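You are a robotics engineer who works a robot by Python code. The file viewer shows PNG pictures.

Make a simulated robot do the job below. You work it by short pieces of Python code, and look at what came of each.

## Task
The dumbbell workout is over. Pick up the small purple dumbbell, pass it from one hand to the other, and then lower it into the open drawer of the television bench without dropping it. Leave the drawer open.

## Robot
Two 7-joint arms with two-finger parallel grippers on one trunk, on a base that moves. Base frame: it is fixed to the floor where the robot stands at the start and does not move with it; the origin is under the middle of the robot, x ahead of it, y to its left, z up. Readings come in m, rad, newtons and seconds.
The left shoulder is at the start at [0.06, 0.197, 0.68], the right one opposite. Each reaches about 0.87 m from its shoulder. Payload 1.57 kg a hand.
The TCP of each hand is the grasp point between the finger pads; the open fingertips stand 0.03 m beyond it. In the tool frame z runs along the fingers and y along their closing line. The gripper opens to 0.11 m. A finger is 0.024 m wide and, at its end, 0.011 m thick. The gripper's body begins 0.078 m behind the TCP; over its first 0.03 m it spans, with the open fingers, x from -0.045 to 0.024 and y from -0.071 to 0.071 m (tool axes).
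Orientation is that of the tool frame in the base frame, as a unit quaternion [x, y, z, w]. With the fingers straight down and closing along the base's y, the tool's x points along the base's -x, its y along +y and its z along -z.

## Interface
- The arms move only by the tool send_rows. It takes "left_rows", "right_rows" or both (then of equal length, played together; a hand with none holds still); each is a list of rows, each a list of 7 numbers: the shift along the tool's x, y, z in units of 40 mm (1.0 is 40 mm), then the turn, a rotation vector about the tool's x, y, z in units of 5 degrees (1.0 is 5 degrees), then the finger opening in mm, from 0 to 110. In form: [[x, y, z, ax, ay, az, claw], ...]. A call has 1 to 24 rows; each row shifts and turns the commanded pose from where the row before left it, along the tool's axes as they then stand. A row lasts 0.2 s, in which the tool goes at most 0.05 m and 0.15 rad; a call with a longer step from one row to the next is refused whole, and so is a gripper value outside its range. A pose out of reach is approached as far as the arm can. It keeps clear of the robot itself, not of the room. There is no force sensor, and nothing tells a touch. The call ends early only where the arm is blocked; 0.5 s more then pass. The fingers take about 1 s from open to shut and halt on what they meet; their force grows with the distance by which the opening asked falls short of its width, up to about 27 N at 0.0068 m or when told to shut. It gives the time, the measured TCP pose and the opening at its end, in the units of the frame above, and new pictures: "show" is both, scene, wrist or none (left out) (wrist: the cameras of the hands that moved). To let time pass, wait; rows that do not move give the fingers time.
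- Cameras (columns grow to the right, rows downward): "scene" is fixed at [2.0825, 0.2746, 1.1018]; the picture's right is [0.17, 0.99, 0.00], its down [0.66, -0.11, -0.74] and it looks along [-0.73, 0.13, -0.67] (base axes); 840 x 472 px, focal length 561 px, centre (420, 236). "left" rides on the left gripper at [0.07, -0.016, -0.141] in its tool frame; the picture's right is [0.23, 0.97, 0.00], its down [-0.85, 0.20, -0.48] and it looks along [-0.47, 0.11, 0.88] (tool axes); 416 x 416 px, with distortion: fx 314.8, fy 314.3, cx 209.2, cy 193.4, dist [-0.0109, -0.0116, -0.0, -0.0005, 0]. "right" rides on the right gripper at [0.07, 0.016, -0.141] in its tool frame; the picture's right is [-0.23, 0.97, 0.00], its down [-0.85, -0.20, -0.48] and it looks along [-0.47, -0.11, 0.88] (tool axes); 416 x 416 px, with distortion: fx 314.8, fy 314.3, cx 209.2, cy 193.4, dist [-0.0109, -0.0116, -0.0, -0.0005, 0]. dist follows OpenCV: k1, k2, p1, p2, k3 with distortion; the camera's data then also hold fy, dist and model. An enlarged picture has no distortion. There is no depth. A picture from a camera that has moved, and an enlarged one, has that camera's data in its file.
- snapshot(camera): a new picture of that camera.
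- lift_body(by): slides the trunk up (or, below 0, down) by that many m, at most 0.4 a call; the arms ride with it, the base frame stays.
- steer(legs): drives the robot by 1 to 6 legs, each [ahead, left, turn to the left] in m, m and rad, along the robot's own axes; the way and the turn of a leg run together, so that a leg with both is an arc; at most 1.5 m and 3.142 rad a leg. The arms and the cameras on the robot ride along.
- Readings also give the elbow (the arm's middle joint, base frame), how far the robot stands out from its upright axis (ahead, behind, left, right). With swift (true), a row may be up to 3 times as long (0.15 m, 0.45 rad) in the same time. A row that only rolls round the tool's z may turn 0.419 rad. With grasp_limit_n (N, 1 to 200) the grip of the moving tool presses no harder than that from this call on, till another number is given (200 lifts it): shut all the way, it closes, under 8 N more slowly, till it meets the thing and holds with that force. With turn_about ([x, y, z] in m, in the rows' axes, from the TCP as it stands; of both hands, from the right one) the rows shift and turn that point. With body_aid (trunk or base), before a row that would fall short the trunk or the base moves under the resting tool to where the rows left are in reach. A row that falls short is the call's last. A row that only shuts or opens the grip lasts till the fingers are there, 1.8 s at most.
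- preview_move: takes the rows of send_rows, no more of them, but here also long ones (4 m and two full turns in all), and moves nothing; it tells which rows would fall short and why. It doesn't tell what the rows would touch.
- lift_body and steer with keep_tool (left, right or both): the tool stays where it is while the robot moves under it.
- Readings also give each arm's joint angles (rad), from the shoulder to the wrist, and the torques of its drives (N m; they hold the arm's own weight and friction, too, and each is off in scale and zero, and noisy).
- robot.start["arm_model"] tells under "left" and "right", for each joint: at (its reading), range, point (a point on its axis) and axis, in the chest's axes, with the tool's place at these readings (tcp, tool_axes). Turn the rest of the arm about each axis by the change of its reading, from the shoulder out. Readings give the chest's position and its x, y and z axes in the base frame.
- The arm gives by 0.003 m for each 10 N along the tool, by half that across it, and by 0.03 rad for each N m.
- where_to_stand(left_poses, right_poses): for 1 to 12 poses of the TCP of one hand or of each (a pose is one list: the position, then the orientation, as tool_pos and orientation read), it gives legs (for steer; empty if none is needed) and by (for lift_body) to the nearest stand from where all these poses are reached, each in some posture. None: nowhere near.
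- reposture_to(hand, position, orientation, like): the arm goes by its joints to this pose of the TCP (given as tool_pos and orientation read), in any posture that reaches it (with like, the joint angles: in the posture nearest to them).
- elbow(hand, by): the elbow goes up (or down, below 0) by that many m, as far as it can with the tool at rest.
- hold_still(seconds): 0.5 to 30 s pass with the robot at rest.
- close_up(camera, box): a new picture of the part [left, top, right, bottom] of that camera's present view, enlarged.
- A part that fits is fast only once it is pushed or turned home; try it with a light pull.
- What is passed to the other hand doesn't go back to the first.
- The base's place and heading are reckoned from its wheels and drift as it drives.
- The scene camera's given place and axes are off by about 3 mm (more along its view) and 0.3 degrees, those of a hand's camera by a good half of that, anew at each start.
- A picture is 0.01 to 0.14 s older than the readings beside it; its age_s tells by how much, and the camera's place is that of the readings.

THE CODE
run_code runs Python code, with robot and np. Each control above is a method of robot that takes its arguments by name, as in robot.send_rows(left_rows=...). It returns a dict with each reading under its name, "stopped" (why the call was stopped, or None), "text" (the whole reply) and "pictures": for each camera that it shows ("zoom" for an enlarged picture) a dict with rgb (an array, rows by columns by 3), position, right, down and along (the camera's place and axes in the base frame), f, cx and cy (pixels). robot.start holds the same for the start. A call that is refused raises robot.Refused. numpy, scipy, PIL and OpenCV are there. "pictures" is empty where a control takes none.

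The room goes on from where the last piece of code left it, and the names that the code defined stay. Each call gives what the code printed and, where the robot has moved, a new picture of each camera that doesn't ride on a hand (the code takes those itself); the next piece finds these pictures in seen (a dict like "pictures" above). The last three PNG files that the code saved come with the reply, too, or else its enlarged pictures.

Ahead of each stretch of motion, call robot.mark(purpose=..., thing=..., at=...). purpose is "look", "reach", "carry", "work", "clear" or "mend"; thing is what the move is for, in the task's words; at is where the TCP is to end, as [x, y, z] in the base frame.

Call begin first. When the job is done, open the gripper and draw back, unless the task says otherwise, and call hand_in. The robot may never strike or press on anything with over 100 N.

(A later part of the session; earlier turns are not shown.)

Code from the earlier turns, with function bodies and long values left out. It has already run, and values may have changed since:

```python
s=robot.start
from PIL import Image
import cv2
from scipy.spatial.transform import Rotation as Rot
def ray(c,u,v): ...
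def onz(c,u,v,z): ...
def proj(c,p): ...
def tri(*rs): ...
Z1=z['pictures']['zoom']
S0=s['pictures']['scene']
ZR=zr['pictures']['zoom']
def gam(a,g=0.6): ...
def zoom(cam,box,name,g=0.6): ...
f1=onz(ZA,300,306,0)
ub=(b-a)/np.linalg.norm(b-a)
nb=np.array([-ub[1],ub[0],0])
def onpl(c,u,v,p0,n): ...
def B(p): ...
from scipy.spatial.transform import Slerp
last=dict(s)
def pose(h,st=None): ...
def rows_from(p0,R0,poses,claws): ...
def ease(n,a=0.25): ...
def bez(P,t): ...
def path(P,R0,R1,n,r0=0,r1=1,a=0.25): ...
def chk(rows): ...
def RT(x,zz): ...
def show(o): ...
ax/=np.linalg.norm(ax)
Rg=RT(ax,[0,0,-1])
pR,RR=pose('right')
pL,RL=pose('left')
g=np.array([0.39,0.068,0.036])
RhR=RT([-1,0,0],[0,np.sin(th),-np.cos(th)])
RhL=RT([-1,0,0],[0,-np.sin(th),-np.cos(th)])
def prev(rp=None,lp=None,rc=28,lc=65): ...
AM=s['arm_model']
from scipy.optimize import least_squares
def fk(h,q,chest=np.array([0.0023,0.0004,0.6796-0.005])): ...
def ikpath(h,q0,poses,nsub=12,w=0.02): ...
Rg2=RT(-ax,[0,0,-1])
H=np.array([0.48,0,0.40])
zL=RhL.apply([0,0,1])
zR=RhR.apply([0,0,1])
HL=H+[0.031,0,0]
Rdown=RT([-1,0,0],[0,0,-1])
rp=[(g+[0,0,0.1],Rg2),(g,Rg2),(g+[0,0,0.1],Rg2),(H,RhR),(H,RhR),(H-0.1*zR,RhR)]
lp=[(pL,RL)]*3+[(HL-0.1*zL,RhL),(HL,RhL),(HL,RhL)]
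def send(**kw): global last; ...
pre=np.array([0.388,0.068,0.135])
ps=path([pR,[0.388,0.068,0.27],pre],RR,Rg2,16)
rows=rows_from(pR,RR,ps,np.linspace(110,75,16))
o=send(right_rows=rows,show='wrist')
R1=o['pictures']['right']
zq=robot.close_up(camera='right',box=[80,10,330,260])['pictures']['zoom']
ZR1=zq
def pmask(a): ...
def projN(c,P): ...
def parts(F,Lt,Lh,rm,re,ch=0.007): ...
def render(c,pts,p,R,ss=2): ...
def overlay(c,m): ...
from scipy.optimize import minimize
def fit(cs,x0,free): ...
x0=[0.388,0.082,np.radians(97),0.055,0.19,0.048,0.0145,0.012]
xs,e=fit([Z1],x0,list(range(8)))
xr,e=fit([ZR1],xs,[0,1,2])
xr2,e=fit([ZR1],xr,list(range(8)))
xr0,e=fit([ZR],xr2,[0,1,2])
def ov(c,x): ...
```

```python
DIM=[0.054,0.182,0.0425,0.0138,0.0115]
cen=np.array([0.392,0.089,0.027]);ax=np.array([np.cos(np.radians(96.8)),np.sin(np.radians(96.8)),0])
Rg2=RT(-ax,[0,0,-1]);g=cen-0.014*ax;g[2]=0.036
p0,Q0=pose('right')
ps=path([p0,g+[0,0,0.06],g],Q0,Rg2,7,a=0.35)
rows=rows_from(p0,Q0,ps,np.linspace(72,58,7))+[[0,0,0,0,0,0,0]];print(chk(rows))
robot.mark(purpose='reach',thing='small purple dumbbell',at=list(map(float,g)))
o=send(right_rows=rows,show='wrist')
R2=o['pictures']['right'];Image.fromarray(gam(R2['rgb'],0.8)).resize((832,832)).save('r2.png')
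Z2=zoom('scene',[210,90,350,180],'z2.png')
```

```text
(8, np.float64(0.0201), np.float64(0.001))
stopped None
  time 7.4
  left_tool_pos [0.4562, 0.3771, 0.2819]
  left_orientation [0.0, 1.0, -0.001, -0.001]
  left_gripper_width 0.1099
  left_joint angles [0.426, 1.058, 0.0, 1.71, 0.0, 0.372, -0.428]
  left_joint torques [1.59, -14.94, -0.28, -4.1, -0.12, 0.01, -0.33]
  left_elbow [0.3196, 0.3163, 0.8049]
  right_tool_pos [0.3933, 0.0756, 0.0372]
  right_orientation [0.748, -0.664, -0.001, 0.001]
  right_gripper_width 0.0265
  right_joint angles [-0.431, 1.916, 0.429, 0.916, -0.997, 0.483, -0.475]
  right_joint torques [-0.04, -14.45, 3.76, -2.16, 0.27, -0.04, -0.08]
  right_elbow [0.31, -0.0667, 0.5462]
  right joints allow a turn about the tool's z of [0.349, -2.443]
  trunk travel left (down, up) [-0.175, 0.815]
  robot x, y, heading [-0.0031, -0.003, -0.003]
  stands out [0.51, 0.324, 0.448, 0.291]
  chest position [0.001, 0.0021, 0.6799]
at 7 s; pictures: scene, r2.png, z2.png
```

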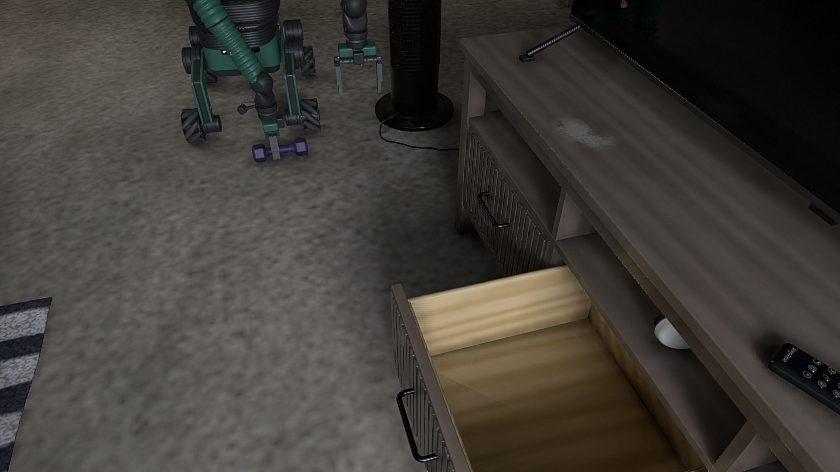

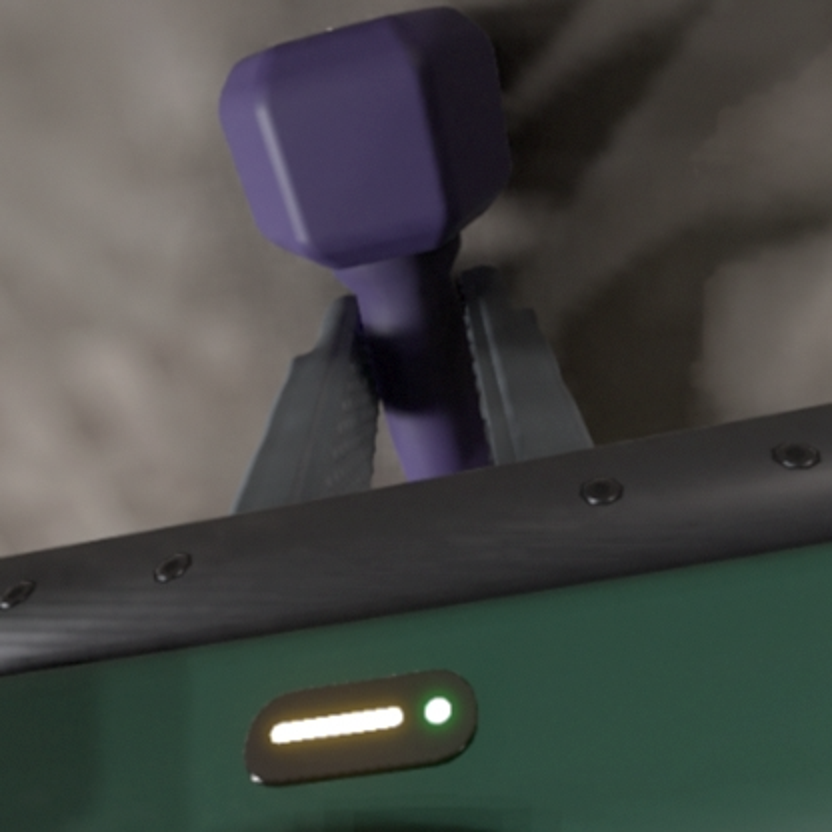

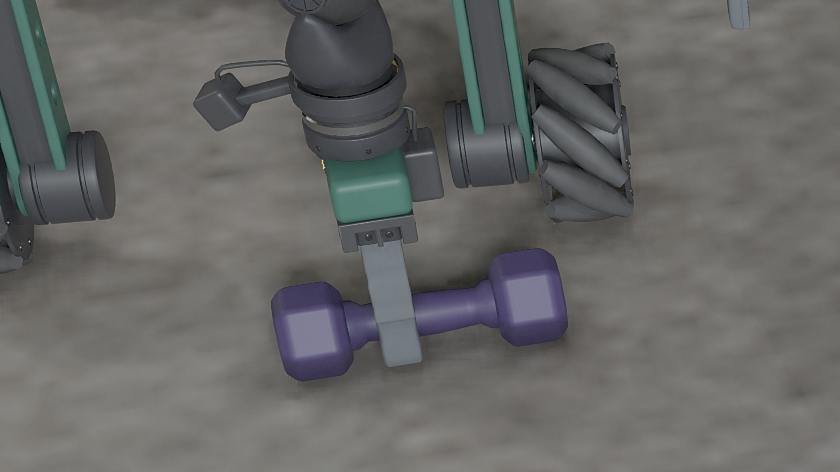

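```python
p0,Q0=pose('right');pg,Qg=p0,Q0
up=p0+[0.008,-0.005,0.09]
ps=path([p0,p0+[0,0,0.05],up],Q0,Q0,6,a=0.4)
rows=rows_from(p0,Q0,ps,[0]*6);print(chk(rows))
robot.mark(purpose='carry',thing='small purple dumbbell',at=list(map(float,H)))
o=send(right_rows=rows,show='wrist')
R3=o['pictures']['right'];Image.fromarray(gam(R3['rgb'],0.8)).resize((832,832)).save('r3.png')
Z3=zoom('scene',[210,70,350,160],'z3.png')
```

```text
(6, np.float64(0.0226), np.float64(0.0))
stopped None
  time 9.0
  left_tool_pos [0.4563, 0.3772, 0.2813]
  left_orientation [0.0, 1.0, -0.001, -0.002]
  left_gripper_width 0.1099
  left_joint angles [0.428, 1.058, 0.0, 1.712, 0.0, 0.372, -0.428]
  left_joint torques [1.17, -15.31, -0.43, -3.87, -0.11, -0.05, -0.31]
  left_elbow [0.3196, 0.3161, 0.8034]
  right_tool_pos [0.4007, 0.0695, 0.1273]
  right_orientation [0.748, -0.663, 0.002, 0.002]
  right_gripper_width 0.0265
  right_joint angles [-0.408, 1.573, 0.346, 1.33, -1.0, 0.422, -0.328]
  right_joint torques [0.39, -21.95, 4.87, -4.75, 0.05, -0.16, -0.05]
  right_elbow [0.3417, -0.0642, 0.6467]
  right joints allow a turn about the tool's z of [0.349, -2.793]
  trunk travel left (down, up) [-0.175, 0.815]
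  robot x, y, heading [-0.0031, -0.003, -0.003]
  stands out [0.51, 0.324, 0.448, 0.291]
  chest position [0.0031, 0.002, 0.6804]
at 9 s; pictures: scene, r3.png, z3.png
```

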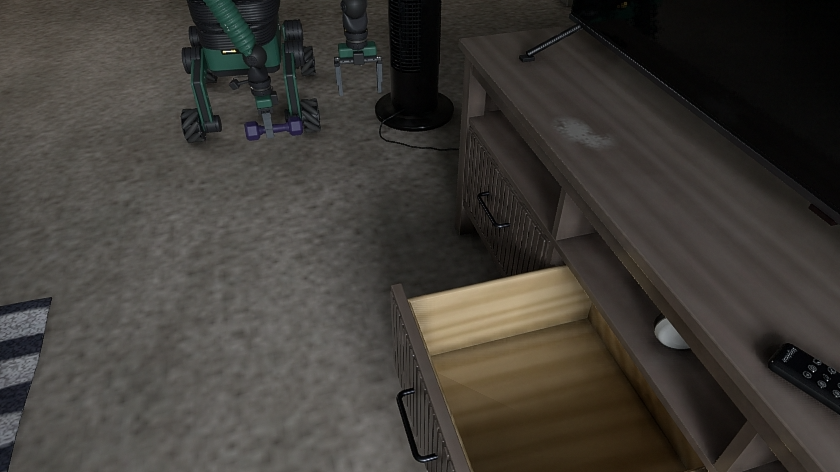

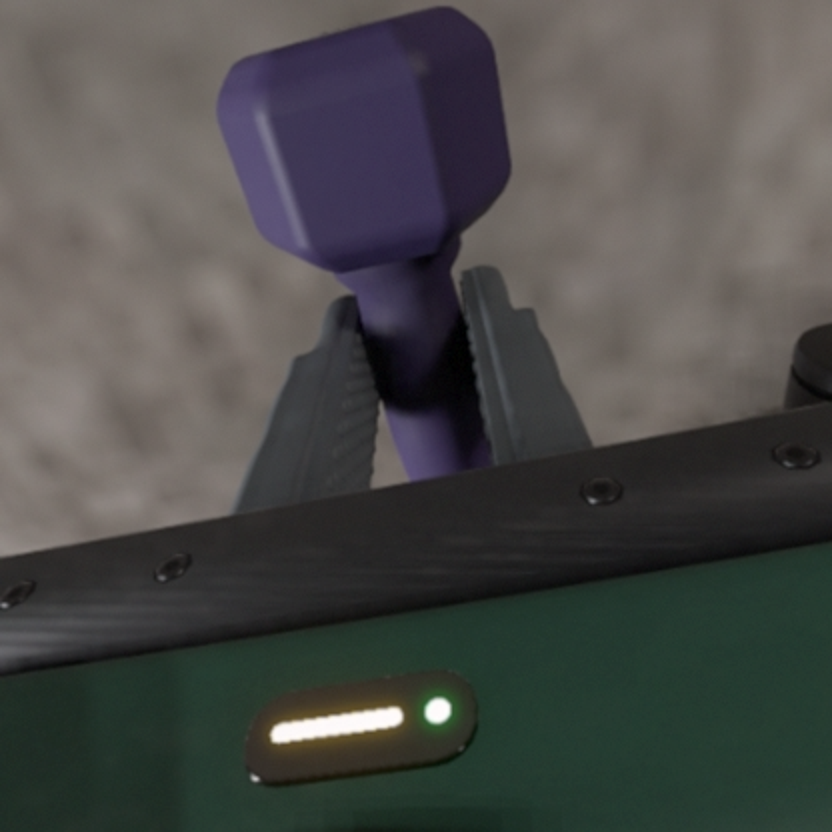

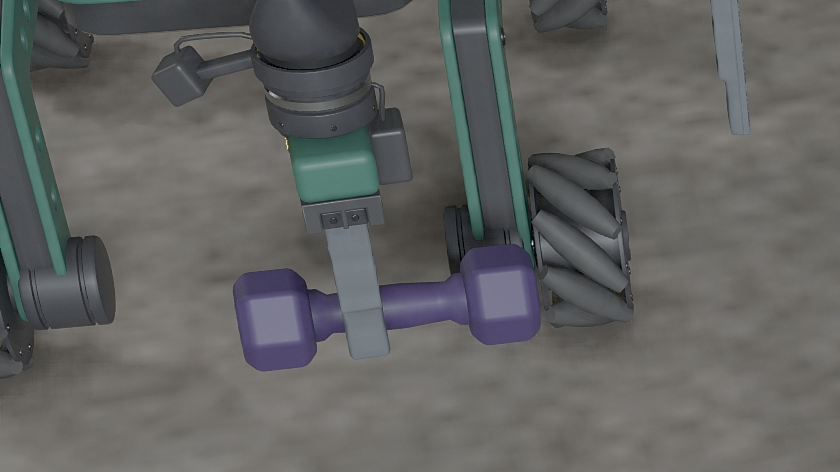

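```python
p0,Q0=pose('right');l0,L0=pose('left')
dcR=Qg.inv().apply(cen-pg);print('dumbbell centre in right tool',dcR)
H=np.array([0.48,0.0,0.40])
HL=H+RhR.apply([-0.030,0,dcR[2]])-0.005*zL
preL=HL-0.085*zL
n=19
pr=path([p0,[0.42,0.04,0.28],H],Q0,RhR,n)
pl=path([l0,[0.49,0.26,0.46],preL],L0,RhL,n,r1=0.95)
rr=rows_from(p0,Q0,pr,[0]*n);lr=rows_from(l0,L0,pl,np.linspace(110,62,n));print(chk(rr),chk(lr))
DP=np.vstack(parts(*DIM))
md=[]
for (a,A),(b,Bq),row in zip(pr,pl,lr):
    D=A.apply(DP+dcR)+a;w=row[6]/2000+0.006
    tips=Bq.apply([[0,w,0.03],[0,-w,0.03]])+b
    md.append(min(np.linalg.norm(D-t,axis=1).min() for t in tips))
print(np.array(md))
t=robot.preview_move(right_rows=rr,left_rows=lr)['text'];print(t)
if t.startswith('every row') and min(md)>0.03:
    robot.mark(purpose='carry',thing='small purple dumbbell, to the other hand',at=list(map(float,H)))
    o=send(right_rows=rr,left_rows=lr,show='wrist')
    R4=o['pictures']['right'];L4=o['pictures']['left']
    Image.fromarray(np.hstack([gam(L4['rgb'],0.8),gam(R4['rgb'],0.8)])).resize((1664,832)).save('w4.png')
    Z4=zoom('scene',[150,0,350,115],'z4.png')
```

```text
dumbbell centre in right tool [-0.0135 -0.0003  0.0102]
(19, np.float64(0.0196), np.float64(0.1282)) (19, np.float64(0.0237), np.float64(0.0735))
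[0.188  0.1844 0.1791 0.1726 0.165  0.1551 0.1464 0.1385 0.1315 0.1237
 0.1139 0.105  0.0971 0.0904 0.0782 0.066  0.0593 0.0571 0.0562]
every row is in reach
stopped None
  time 13.9
  left_tool_pos [0.5076, 0.0868, 0.4421]
  left_orientation [0.002, 0.867, -0.499, 0.002]
  left_gripper_width 0.062
  left_joint angles [0.724, 1.136, 0.689, 1.669, 0.499, 0.867, -0.686]
  left_joint torques [0.98, -13.88, 5.14, -3.32, 0.63, 0.79, -0.29]
  left_elbow [0.2942, 0.3761, 0.7795]
  right_tool_pos [0.4796, -0.0012, 0.3988]
  right_orientation [-0.002, 0.864, 0.504, -0.004]
  right_gripper_width 0.0265
  right_joint angles [0.82, 1.487, 1.025, 1.772, -0.129, 0.553, -0.23]
  right_joint torques [0.42, -15.74, 14.32, 0.46, 1.82, 0.72, -0.19]
  right_elbow [0.2911, -0.4043, 0.6845]
  left joints allow a turn about the tool's z of [3.316, -4.014]
  right joints allow a turn about the tool's z of [4.189, -3.491]
  trunk travel left (down, up) [-0.175, 0.815]
  robot x, y, heading [-0.0031, -0.003, -0.003]
  stands out [0.563, 0.325, 0.45, 0.483]
  chest position [0.0026, 0.0005, 0.6754]
at 14 s; pictures: scene, w4.png, z4.png
```

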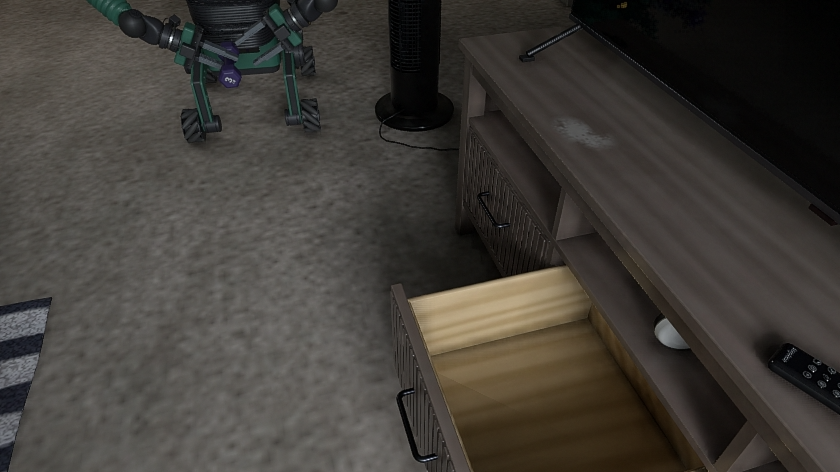

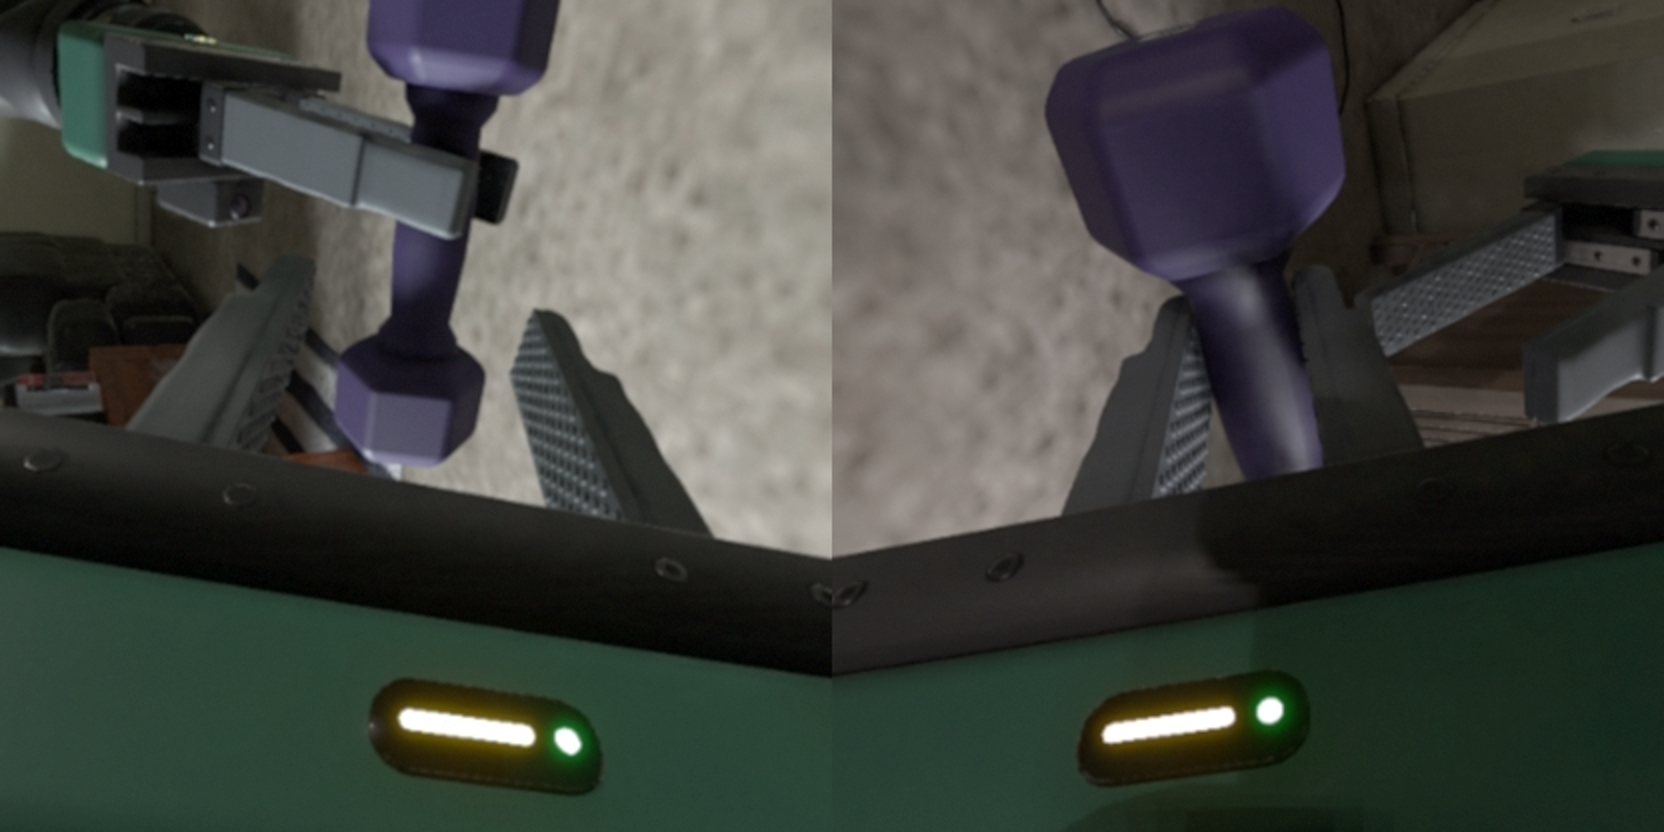

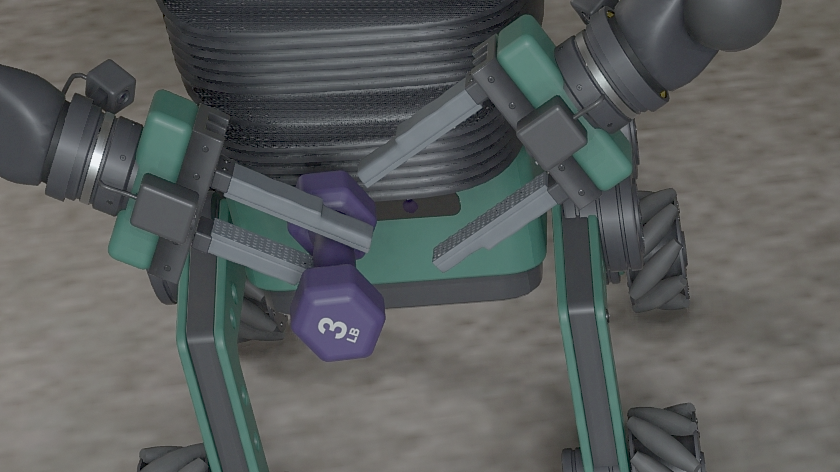

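```python
p0,Q0=pose('right');l0,L0=pose('left')
ZL4=robot.close_up(camera='left',box=[90,0,330,240])['pictures']['zoom']
# dumbbell frame: x along axis, z up when it lay on the floor
Rd_floor=Rot.from_euler('z',np.radians(96.8));dRR=Qg.inv()*Rd_floor
dp=p0+Q0.apply(dcR);dR=Q0*dRR
PT=parts(*DIM)
m=pmask(ZL4['rgb']).astype(float)
def box(c,im,p,R,lo,hi,col):
    C=np.array([[x,y,z] for x in(lo[0],hi[0]) for y in(lo[1],hi[1]) for z in(lo[2],hi[2])]);uv=projN(c,R.apply(C)+p)
    for i in range(8):
        for j in range(i):
            if bin(i^j).count('1')==1: cv2.line(im,tuple(map(int,uv[i])),tuple(map(int,uv[j])),col,1)
im=overlay(ZL4,render(ZL4,PT,dp,dR))
for sg in(-1,1): box(ZL4,im,p0,Q0,[-0.012,sg*0.0133,-0.02],[0.012,sg*0.0243,0.03],(255,0,0))
for sg in(-1,1): box(ZL4,im,l0,L0,[-0.012,sg*0.031,-0.02],[0.012,sg*0.042,0.03],(255,255,0))
Image.fromarray(im).resize((1040,1040)).save('o4.png')
def f(d):
    return np.abs(render(ZL4,PT,dp+d[:3]*0.002,Rot.from_rotvec(d[3:]*0.02)*dR)-m).sum()/m.sum()
rs=minimize(f,np.zeros(6),method='Powell',options=dict(xtol=0.02,ftol=1e-3));print(rs.x[:3]*0.002,np.degrees(rs.x[3:]*0.02),rs.fun,f(np.zeros(6)))
print('centre',dp,'axis',dR.apply([1,0,0]),'in left tool',L0.inv().apply(dp-l0),L0.inv().apply(dR.apply([1,0,0])))
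```

```text
[ 0.0029 -0.0006  0.0004] [-6.7611  1.8773  5.2817] 0.20968627943206905 0.4098263178749597
centre [0.493  0.0076 0.3934] axis [ 1.      0.0076 -0.0051] in left tool [0.0148 0.0022 0.0929] [-0.9999  0.0137 -0.0025]
at 14 s; pictures: o4.png
```

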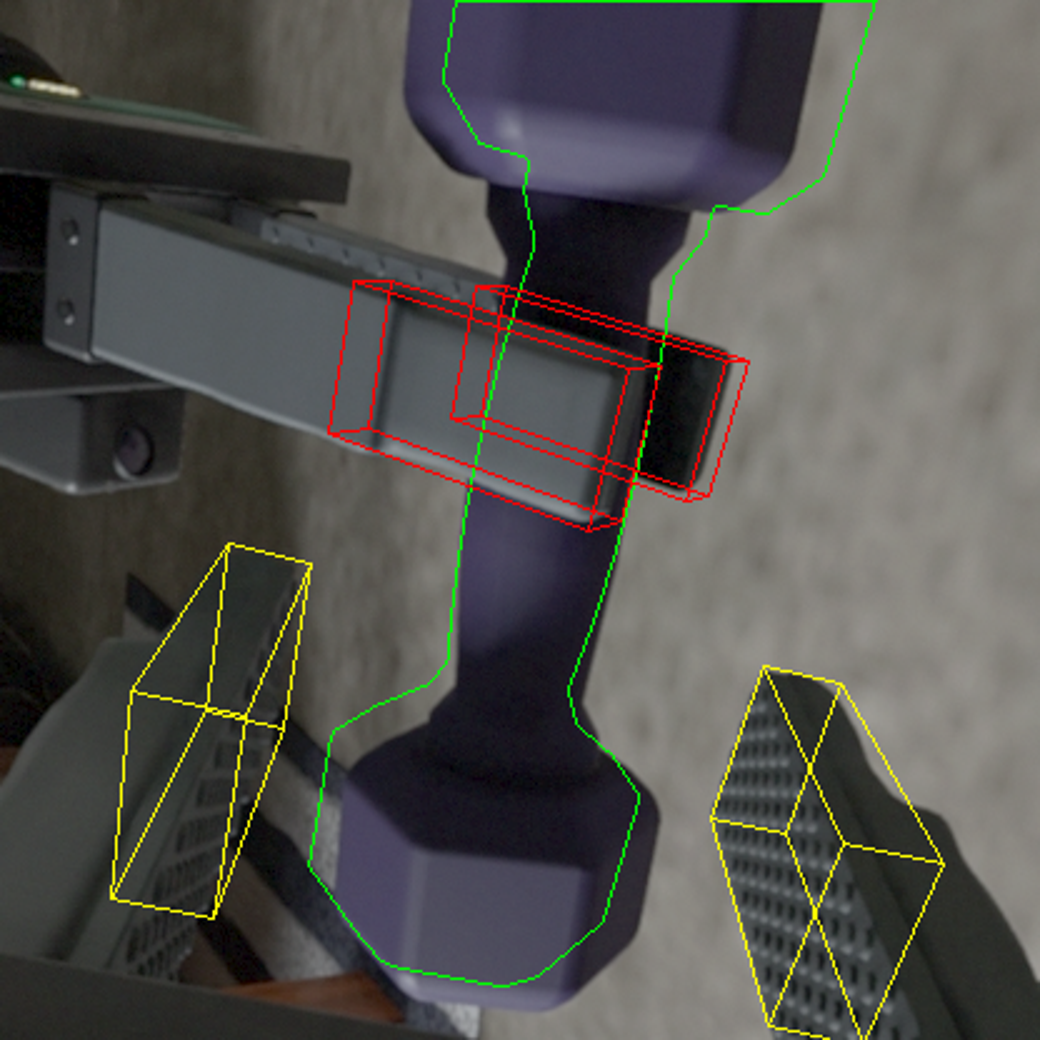

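```python
def occl(c,polys,sc):
    v=np.ones(c['rgb'].shape[:2],np.uint8)
    for P in polys: cv2.fillPoly(v,[np.round(np.array(P)/sc).astype(np.int32)],0)
    return v.astype(float)
vL=occl(ZL4,[[(340,260),(760,345),(715,510),(600,545),(320,445)]],2.5)
def vR(c): return occl(c,[[(0,550),(832,395),(832,832),(0,832)],[(335,285),(365,290),(392,400),(385,500),(220,530)],[(455,262),(520,255),(610,450),(480,480)]],2)
def fit6(views,p,R,x0=None):
    ms=[pmask(c['rgb']).astype(float) for c,v in views]
    def f(d):
        return np.concatenate([(cv2.GaussianBlur(render(c,PT,p+d[:3]*0.002,Rot.from_rotvec(d[3:]*0.02)*R,3)-m,(0,0),1.5)*v).ravel() for (c,v),m in zip(views,ms)])
    d=np.zeros(6) if x0 is None else np.array(x0,float)
    for it in range(14):
        r0=f(d);J=np.array([(f(d+0.3*e)-f(d-0.3*e))/0.6 for e in np.eye(6)]).T
        st=-np.linalg.solve(J.T@J+1e-3*np.eye(6),J.T@r0);d=d+st*(1.5 if it<8 else 1)
    return p+d[:3]*0.002,Rot.from_rotvec(d[3:]*0.02)*R,float((f(d)**2).sum())
for nm,views in[('left',[(ZL4,vL)]),('right',[(R4,vR(R4))]),('both',[(ZL4,vL),(R4,vR(R4))])]:
    fp,fR,e=fit6(views,dp,dR)
    print(nm,fp,fR.apply([1,0,0]),'in right tool',Q0.inv().apply(fp-p0),Q0.inv().apply(fR.apply([1,0,0])),'rot',np.degrees((Q0.inv()*fR*dRR.inv()).as_rotvec()),e)
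Image.fromarray(np.hstack([overlay(ZL4,render(ZL4,PT,fp,fR)),overlay(R4,render(R4,PT,fp,fR))])).resize((1664,832)).save('o5.png')
dp4,dR4=fp,fR
for nm,c,(a,A) in[('at grasp',R2,(pg,Qg)),('lifted',R3,(np.array([0.4007,0.0695,0.1273]),Rot.from_quat([0.748,-0.663,0.002,0.002])))]:
    fp,fR,e=fit6([(c,vR(c))],a+A.apply(dcR),A*dRR);print(nm,A.inv().apply(fp-a),A.inv().apply(fR.apply([1,0,0])),e)
```

```text
left [0.4955 0.0081 0.3948] [ 0.9936  0.1086 -0.0327] in right tool [-0.016   0.0011  0.01  ] [-0.9945  0.0255  0.1017] rot [ 8.9809  5.7037 -1.9305] 754.5080642335167
right [0.4949 0.0039 0.3977] [ 0.9992  0.0377 -0.0093] in right tool [-0.0153  0.0016  0.0049] [-0.9995  0.011   0.0285] rot [-4.3563  1.6487 -0.5778] 1289.5380593339016
both [0.4953 0.0086 0.3953] [ 0.9944  0.0957 -0.0444] in right tool [-0.0158  0.0017  0.0101] [-0.9953  0.009   0.0963] rot [ 1.3062  5.5091 -0.5871] 2201.171981526727
at grasp [-0.0153 -0.0006  0.01  ] [-0.9998 -0.0084 -0.0197] 324.79239691757607
lifted [-0.0154 -0.0002  0.0099] [-0.9999 -0.0006  0.0147] 344.6833183511139
at 14 s; pictures: o5.png
```

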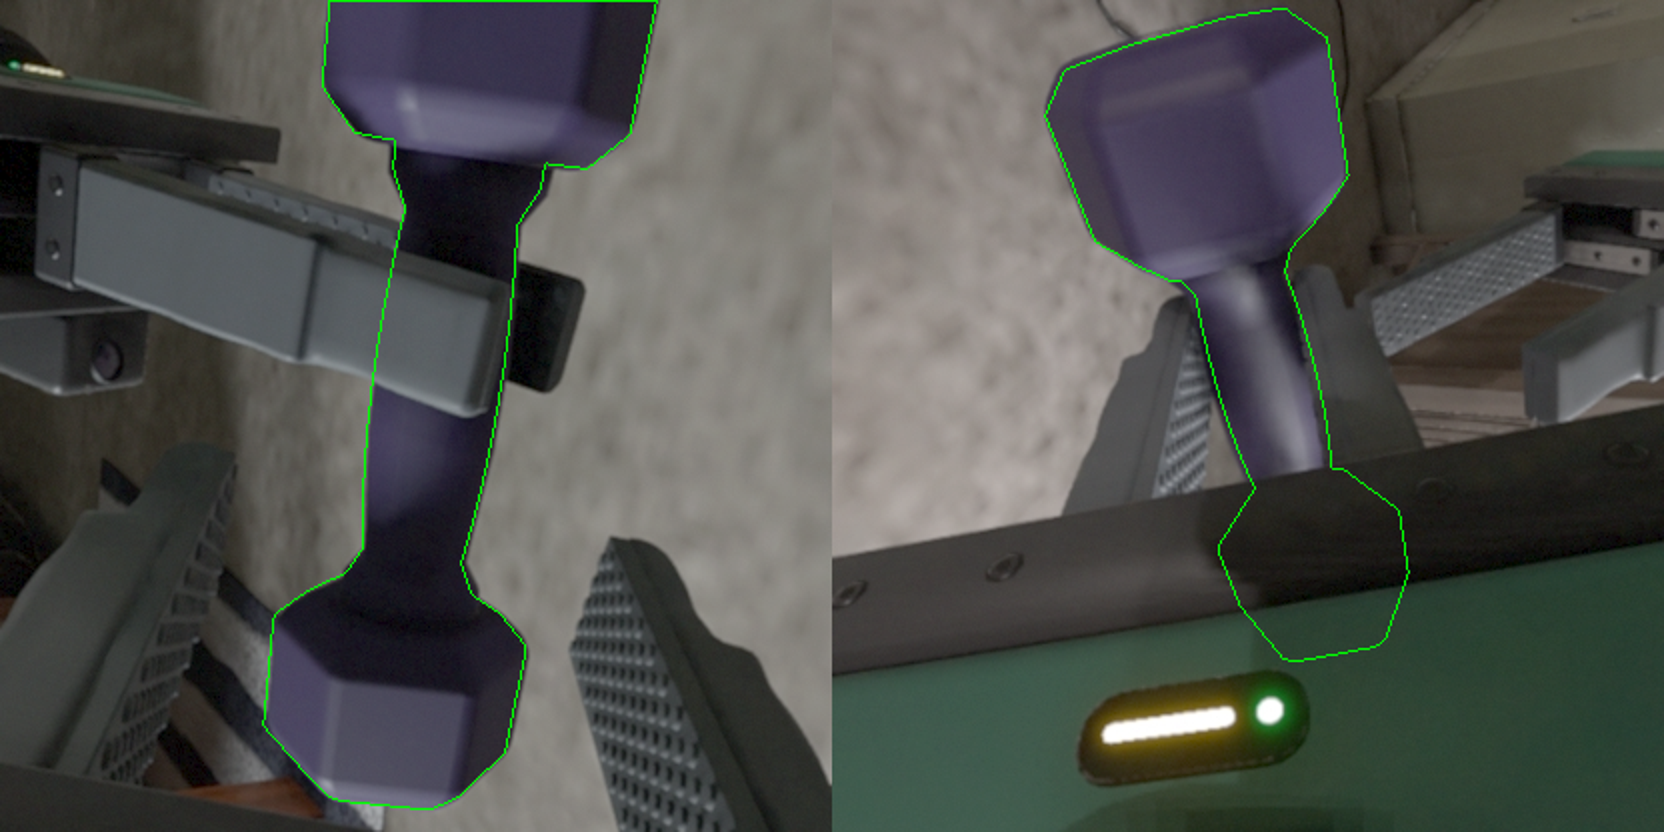

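```python
axd=dR4.apply([1,0,0])
def fingerpts(w):
    P=[]
    for sg in(-1,1):
        for zz in np.arange(-0.07,0.0301,0.002):
            t=0.011 if zz>0.008 else 0.016;hw=0.012 if zz>-0.01 else 0.013
            for y in np.linspace(0,t,6):
                for x in(-hw,hw):P.append([x,sg*(w/2+y),zz])
    return np.array(P)
from scipy.spatial import cKDTree
yl=RhL.apply([0,1,0])
def leftgoal(k,off):
    xl=-(np.array([1.,0,0])+k*(axd@yl)*yl);R=RT(xl,zL)
    return dp4+off*axd-0.009*zL,R
for k in(0,0.5,0.7,1):
    for off in(0.013,0.014,0.015):
        P,R=leftgoal(k,off);T=cKDTree(Q0.apply(fingerpts(0.0265))+p0);T2=cKDTree(Q0.apply(fingerpts(0.055))+p0)
        c1=min(T.query(R.apply(fingerpts(w))+P-d*zL)[0].min() for w,d in[(0.06,0.04),(0.056,0.02),(0.052,0),(0.04,0),(0.0265,0)])
        c2=T2.query(R.apply(fingerpts(0.0265))+P)[0].min()
        print(k,off,round(c1,4),round(c2,4))
```

```text
0 0.013 0.0034 0.0036
0 0.014 0.0044 0.0046
0 0.015 0.0054 0.0056
0.5 0.013 0.0036 0.0039
0.5 0.014 0.0046 0.0049
0.5 0.015 0.0056 0.0058
0.7 0.013 0.0031 0.0035
0.7 0.014 0.0041 0.0045
0.7 0.015 0.0051 0.0054
1 0.013 0.0023 0.0029
1 0.014 0.0033 0.0039
1 0.015 0.0043 0.0049
at 14 s; pictures: none, as the robot has not moved
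```

```python
PG,RG=leftgoal(0.6,0.014)
ps=path([l0,PG-0.05*zL,PG],L0,RG,7,r1=0.6,a=0.4)
lr=rows_from(l0,L0,ps,np.linspace(62,54,7));print(chk(lr))
t=robot.preview_move(left_rows=lr)['text'];print(t)
robot.mark(purpose='reach',thing='small purple dumbbell in the right hand',at=list(map(float,PG)))
o=send(left_rows=lr)
a,A=pose('left');b,Bq=pose('right')
err=A.inv().apply((a-PG)-(b-p0));print('err in left tool',err)
if o['stopped'] is None and abs(err[0])<0.003 and abs(err[1])<0.004 and abs(err[2])<0.004:
    o=send(left_rows=[[0,0,0,0,0,0,0]],show='wrist')
L5=robot.snapshot(camera='left')['pictures']['left'];R5=robot.snapshot(camera='right')['pictures']['right']
Image.fromarray(np.hstack([gam(L5['rgb'],0.7),gam(R5['rgb'],0.7)])).resize((1664,832)).save('w5.png')
Z5=zoom('scene',[160,15,300,100],'z5.png')
```

```text
(7, np.float64(0.0176), np.float64(0.0199))
every row is in reach
stopped None
  time 16.0
  left_tool_pos [0.509, 0.0173, 0.399]
  left_orientation [-0.021, 0.865, -0.501, -0.015]
  left_gripper_width 0.0541
  left_joint angles [0.588, 1.264, 0.703, 1.639, 0.543, 0.712, -0.661]
  left_joint torques [0.94, -14.1, 5.17, -3.09, 0.45, 0.87, -0.27]
  left_elbow [0.3272, 0.3477, 0.7444]
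  right_tool_pos [0.4795, -0.0009, 0.3988]
  right_orientation [0.002, 0.865, 0.503, -0.001]
  right_gripper_width 0.0265
  right_joint angles [0.822, 1.484, 1.025, 1.782, -0.127, 0.538, -0.227]
  right_joint torques [0.5, -15.21, 14.2, 0.3, 1.79, 0.71, -0.19]
  right_elbow [0.2949, -0.4063, 0.6857]
  left joints allow a turn about the tool's z of [3.491, -4.014]
  trunk travel left (down, up) [-0.175, 0.815]
  robot x, y, heading [-0.0031, -0.003, -0.003]
  stands out [0.567, 0.325, 0.425, 0.484]
  chest position [0.0027, 0.0003, 0.6754]
err in left tool [ 0.0001 -0.0003  0.0007]
stopped None
  time 17.5
  left_tool_pos [0.5092, 0.0175, 0.3991]
  left_orientation [-0.026, 0.866, -0.499, -0.017]
  left_gripper_width 0.0268
  left_joint angles [0.586, 1.262, 0.7, 1.637, 0.545, 0.716, -0.651]
  left_joint torques [1.27, -16.07, 7.45, -3.51, 0.95, 1.36, -0.51]
  left_elbow [0.3275, 0.346, 0.7492]
  right_tool_pos [0.4794, -0.0024, 0.4019]
  right_orientation [0.001, 0.863, 0.505, 0.004]
  right_gripper_width 0.0265
  right_joint angles [0.831, 1.485, 1.028, 1.791, -0.129, 0.527, -0.234]
  right_joint torques [0.68, -14.38, 11.53, 0.96, 1.28, 0.87, -0.01]
  right_elbow [0.2925, -0.4083, 0.6851]
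  left joints allow a turn about the tool's z of [3.491, -4.014]
  trunk travel left (down, up) [-0.175, 0.815]
  robot x, y, heading [-0.0031, -0.003, -0.003]
  stands out [0.567, 0.325, 0.424, 0.485]
  chest position [0.0027, 0.0003, 0.6754]
at 18 s; pictures: scene, w5.png, z5.png
```

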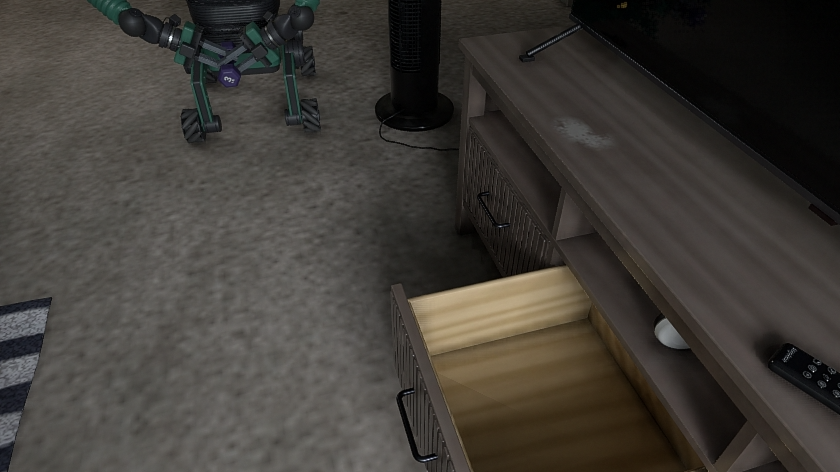

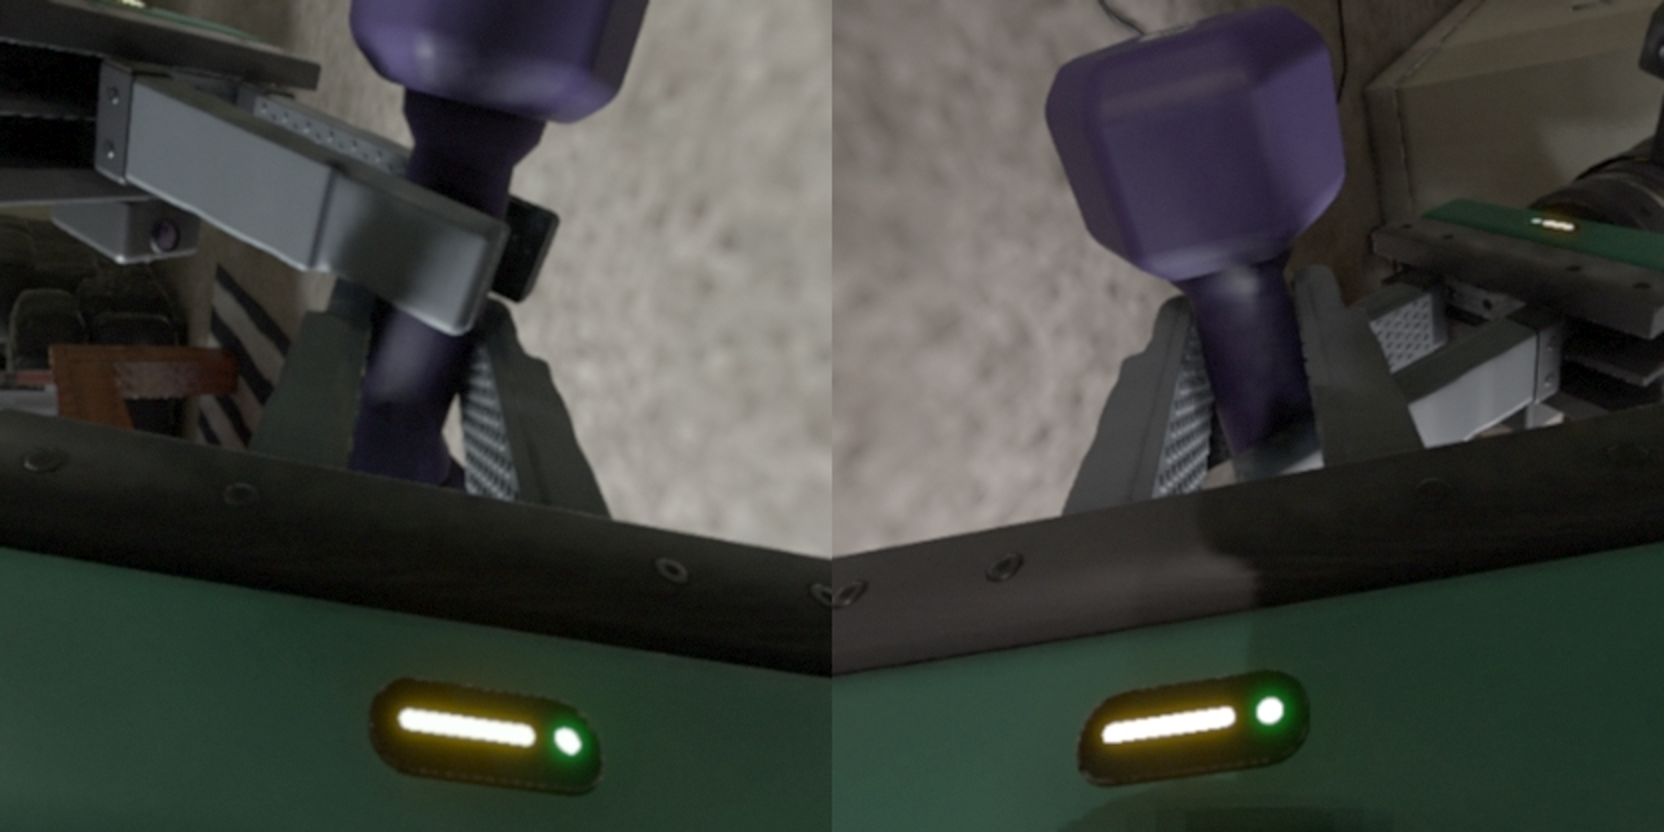

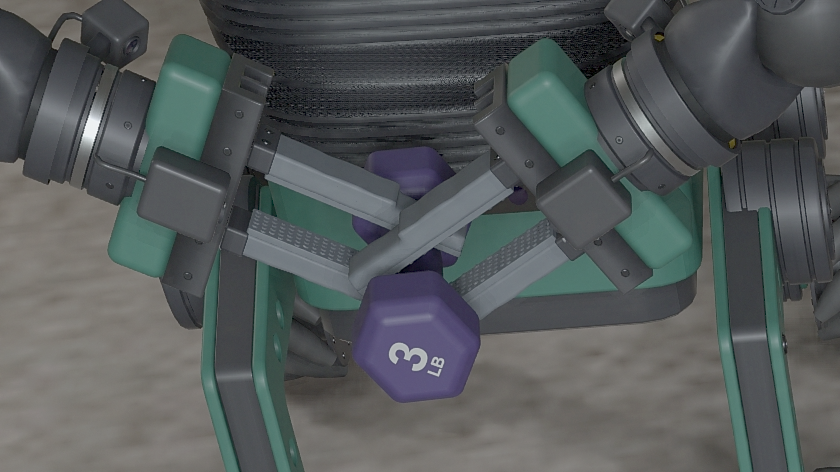

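```python
p0,Q0=pose('right');zr_=Q0.apply([0,0,1])
rest=np.array([0.40,-0.22,0.40])
n=13
ps=path([p0,p0-0.11*zr_,p0-0.17*zr_,rest],Q0,Rdown,n,r0=0.27,r1=1.0,a=0.25)
rr=[[0,0,0,0,0,0,58]]+rows_from(p0,Q0,ps,[58]*4+list(np.linspace(58,80,n-4)));print(chk(rr))
a,A=pose('left');T=cKDTree(np.vstack([A.apply(fingerpts(0.0268))+a,dR4.apply(DP)+dp4]))
print([round(T.query(Q.apply(fingerpts(0.058))+q)[0].min(),4) for q,Q in ps])
t=robot.preview_move(right_rows=rr)['text'];print(t)
if t.startswith('every row') and chk(rr)[2]<0.15:
    robot.mark(purpose='clear',thing='small purple dumbbell, now in the left hand',at=list(map(float,rest)))
    o=send(right_rows=rr)
    L6=robot.snapshot(camera='left')['pictures']['left'];R6=robot.snapshot(camera='right')['pictures']['right']
    Image.fromarray(np.hstack([gam(L6['rgb'],0.7),gam(R6['rgb'],0.7)])).resize((1664,832)).save('w6.png')
    Z6=zoom('scene',[130,0,330,113],'z6.png')
```

```text
(14, np.float64(0.0261), np.float64(0.1415))
[np.float64(0.0042), np.float64(0.0062), np.float64(0.0112), np.float64(0.0315), np.float64(0.0472), np.float64(0.0632), np.float64(0.08), np.float64(0.093), np.float64(0.105), np.float64(0.1211), np.float64(0.1346), np.float64(0.1416), np.float64(0.1456)]
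every row is in reach
stopped None
  time 21.8
  left_tool_pos [0.5097, 0.0167, 0.3963]
  left_orientation [-0.02, 0.866, -0.499, -0.014]
  left_gripper_width 0.0266
  left_joint angles [0.585, 1.272, 0.7, 1.634, 0.539, 0.709, -0.665]
  left_joint torques [1.27, -17.34, 10.5, -3.15, 2.03, 2.85, -0.19]
  left_elbow [0.3261, 0.3484, 0.746]
  right_tool_pos [0.3991, -0.2214, 0.3975]
  right_orientation [-0.002, 1.0, -0.003, -0.003]
  right_gripper_width 0.0835
  right_joint angles [0.422, 0.614, 0.401, 2.213, -0.599, 0.422, 0.461]
  right_joint torques [0.4, -12.04, 1.97, -3.89, -0.01, 0.06, -0.02]
  right_elbow [0.2541, -0.2704, 0.9142]
  right joints allow a turn about the tool's z of [3.84, -4.014]
  trunk travel left (down, up) [-0.175, 0.815]
  robot x, y, heading [-0.0031, -0.003, -0.003]
  stands out [0.567, 0.325, 0.424, 0.328]
  chest position [0.0018, 0.0002, 0.6778]
at 22 s; pictures: scene, w6.png, z6.png
```

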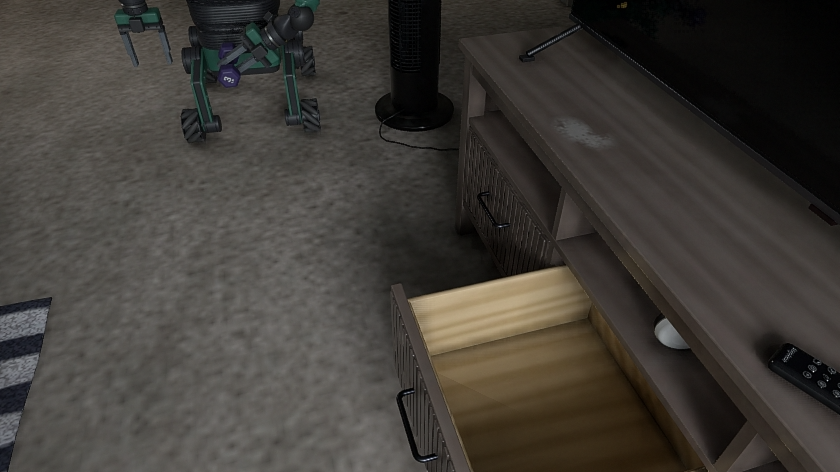

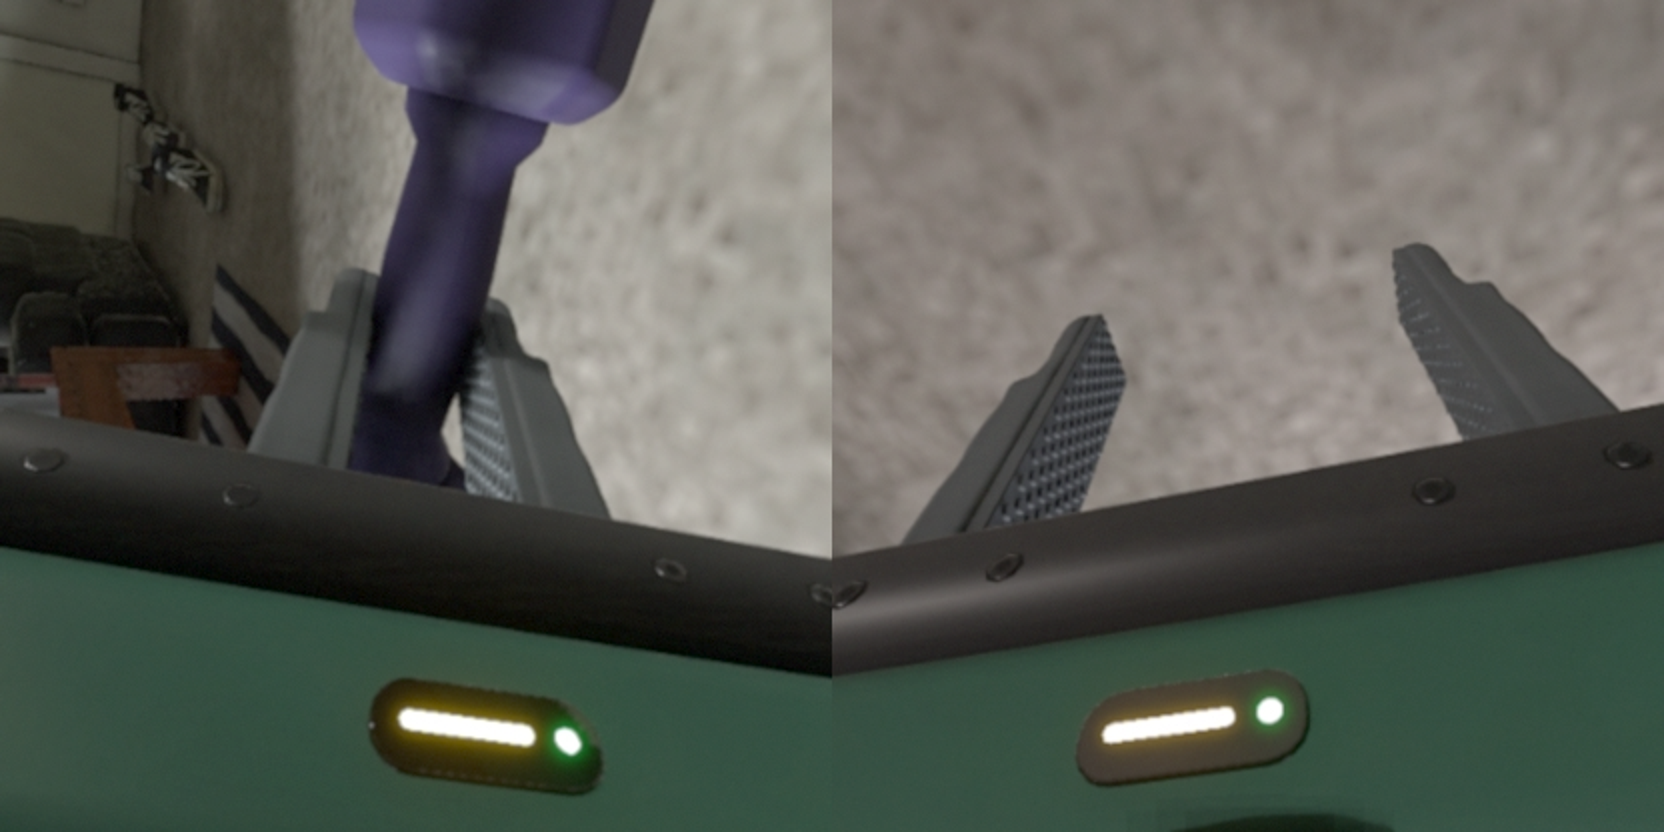

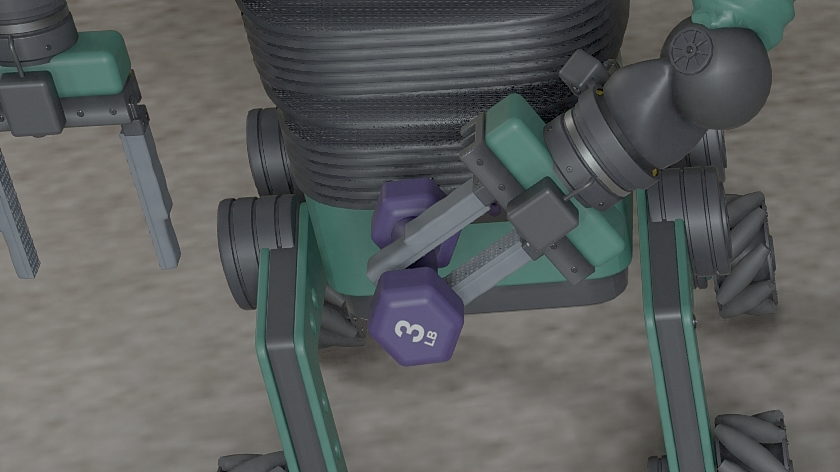

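```python
print('cord',onz(S0,379,130,0),'fan base',onz(S0,375,110,0.01),'rug',onz(S0,51,298,0),onz(S0,8,470,0))
tgt=f1+0.71*ub-0.15*nb;tgt[2]=0.235;print(tgt)
robot.mark(purpose='carry',thing='small purple dumbbell, to the open drawer',at=list(map(float,tgt)))
o=robot.steer(legs=[[1.16,-0.015,0.0]]);last=o;show(o)
S7=o['pictures']['scene'];Image.fromarray(gam(S7['rgb'])).resize((1680,944)).save('s7.png')
L7=robot.snapshot(camera='left')['pictures']['left'];Image.fromarray(gam(L7['rgb'],0.7)).resize((832,832)).save('l7.png')
```

```text
cord [0.2692 0.4332 0.    ] fan base [0.1369 0.4337 0.01  ] rug [ 0.9506 -0.5095  0.    ] [ 1.427  -0.4512  0.    ]
[1.6117 0.5166 0.235 ]
stopped None
  time 27.7
  left_tool_pos [1.6781, -0.0113, 0.3964]
  left_orientation [-0.013, 0.866, -0.499, -0.018]
  left_gripper_width 0.0266
  left_joint angles [0.585, 1.272, 0.7, 1.634, 0.539, 0.709, -0.665]
  left_joint torques [1.41, -17.03, 10.48, -3.04, 2.06, 2.84, -0.18]
  left_elbow [1.503, 0.3236, 0.7451]
  right_tool_pos [1.5624, -0.2453, 0.3966]
  right_orientation [0.006, 1.0, -0.004, -0.003]
  right_gripper_width 0.0808
  right_joint angles [0.421, 0.614, 0.4, 2.213, -0.599, 0.422, 0.463]
  right_joint torques [0.32, -11.83, 1.85, -3.7, -0.04, -0.11, 0.03]
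  right_elbow [1.4161, -0.289, 0.9164]
  trunk travel left (down, up) [-0.175, 0.815]
  robot x, y, heading [1.167, -0.0146, -0.018]
  stands out [0.567, 0.331, 0.424, 0.328]
  chest position [1.1704, -0.0192, 0.6795]
at 28 s; pictures: scene, s7.png, l7.png
```

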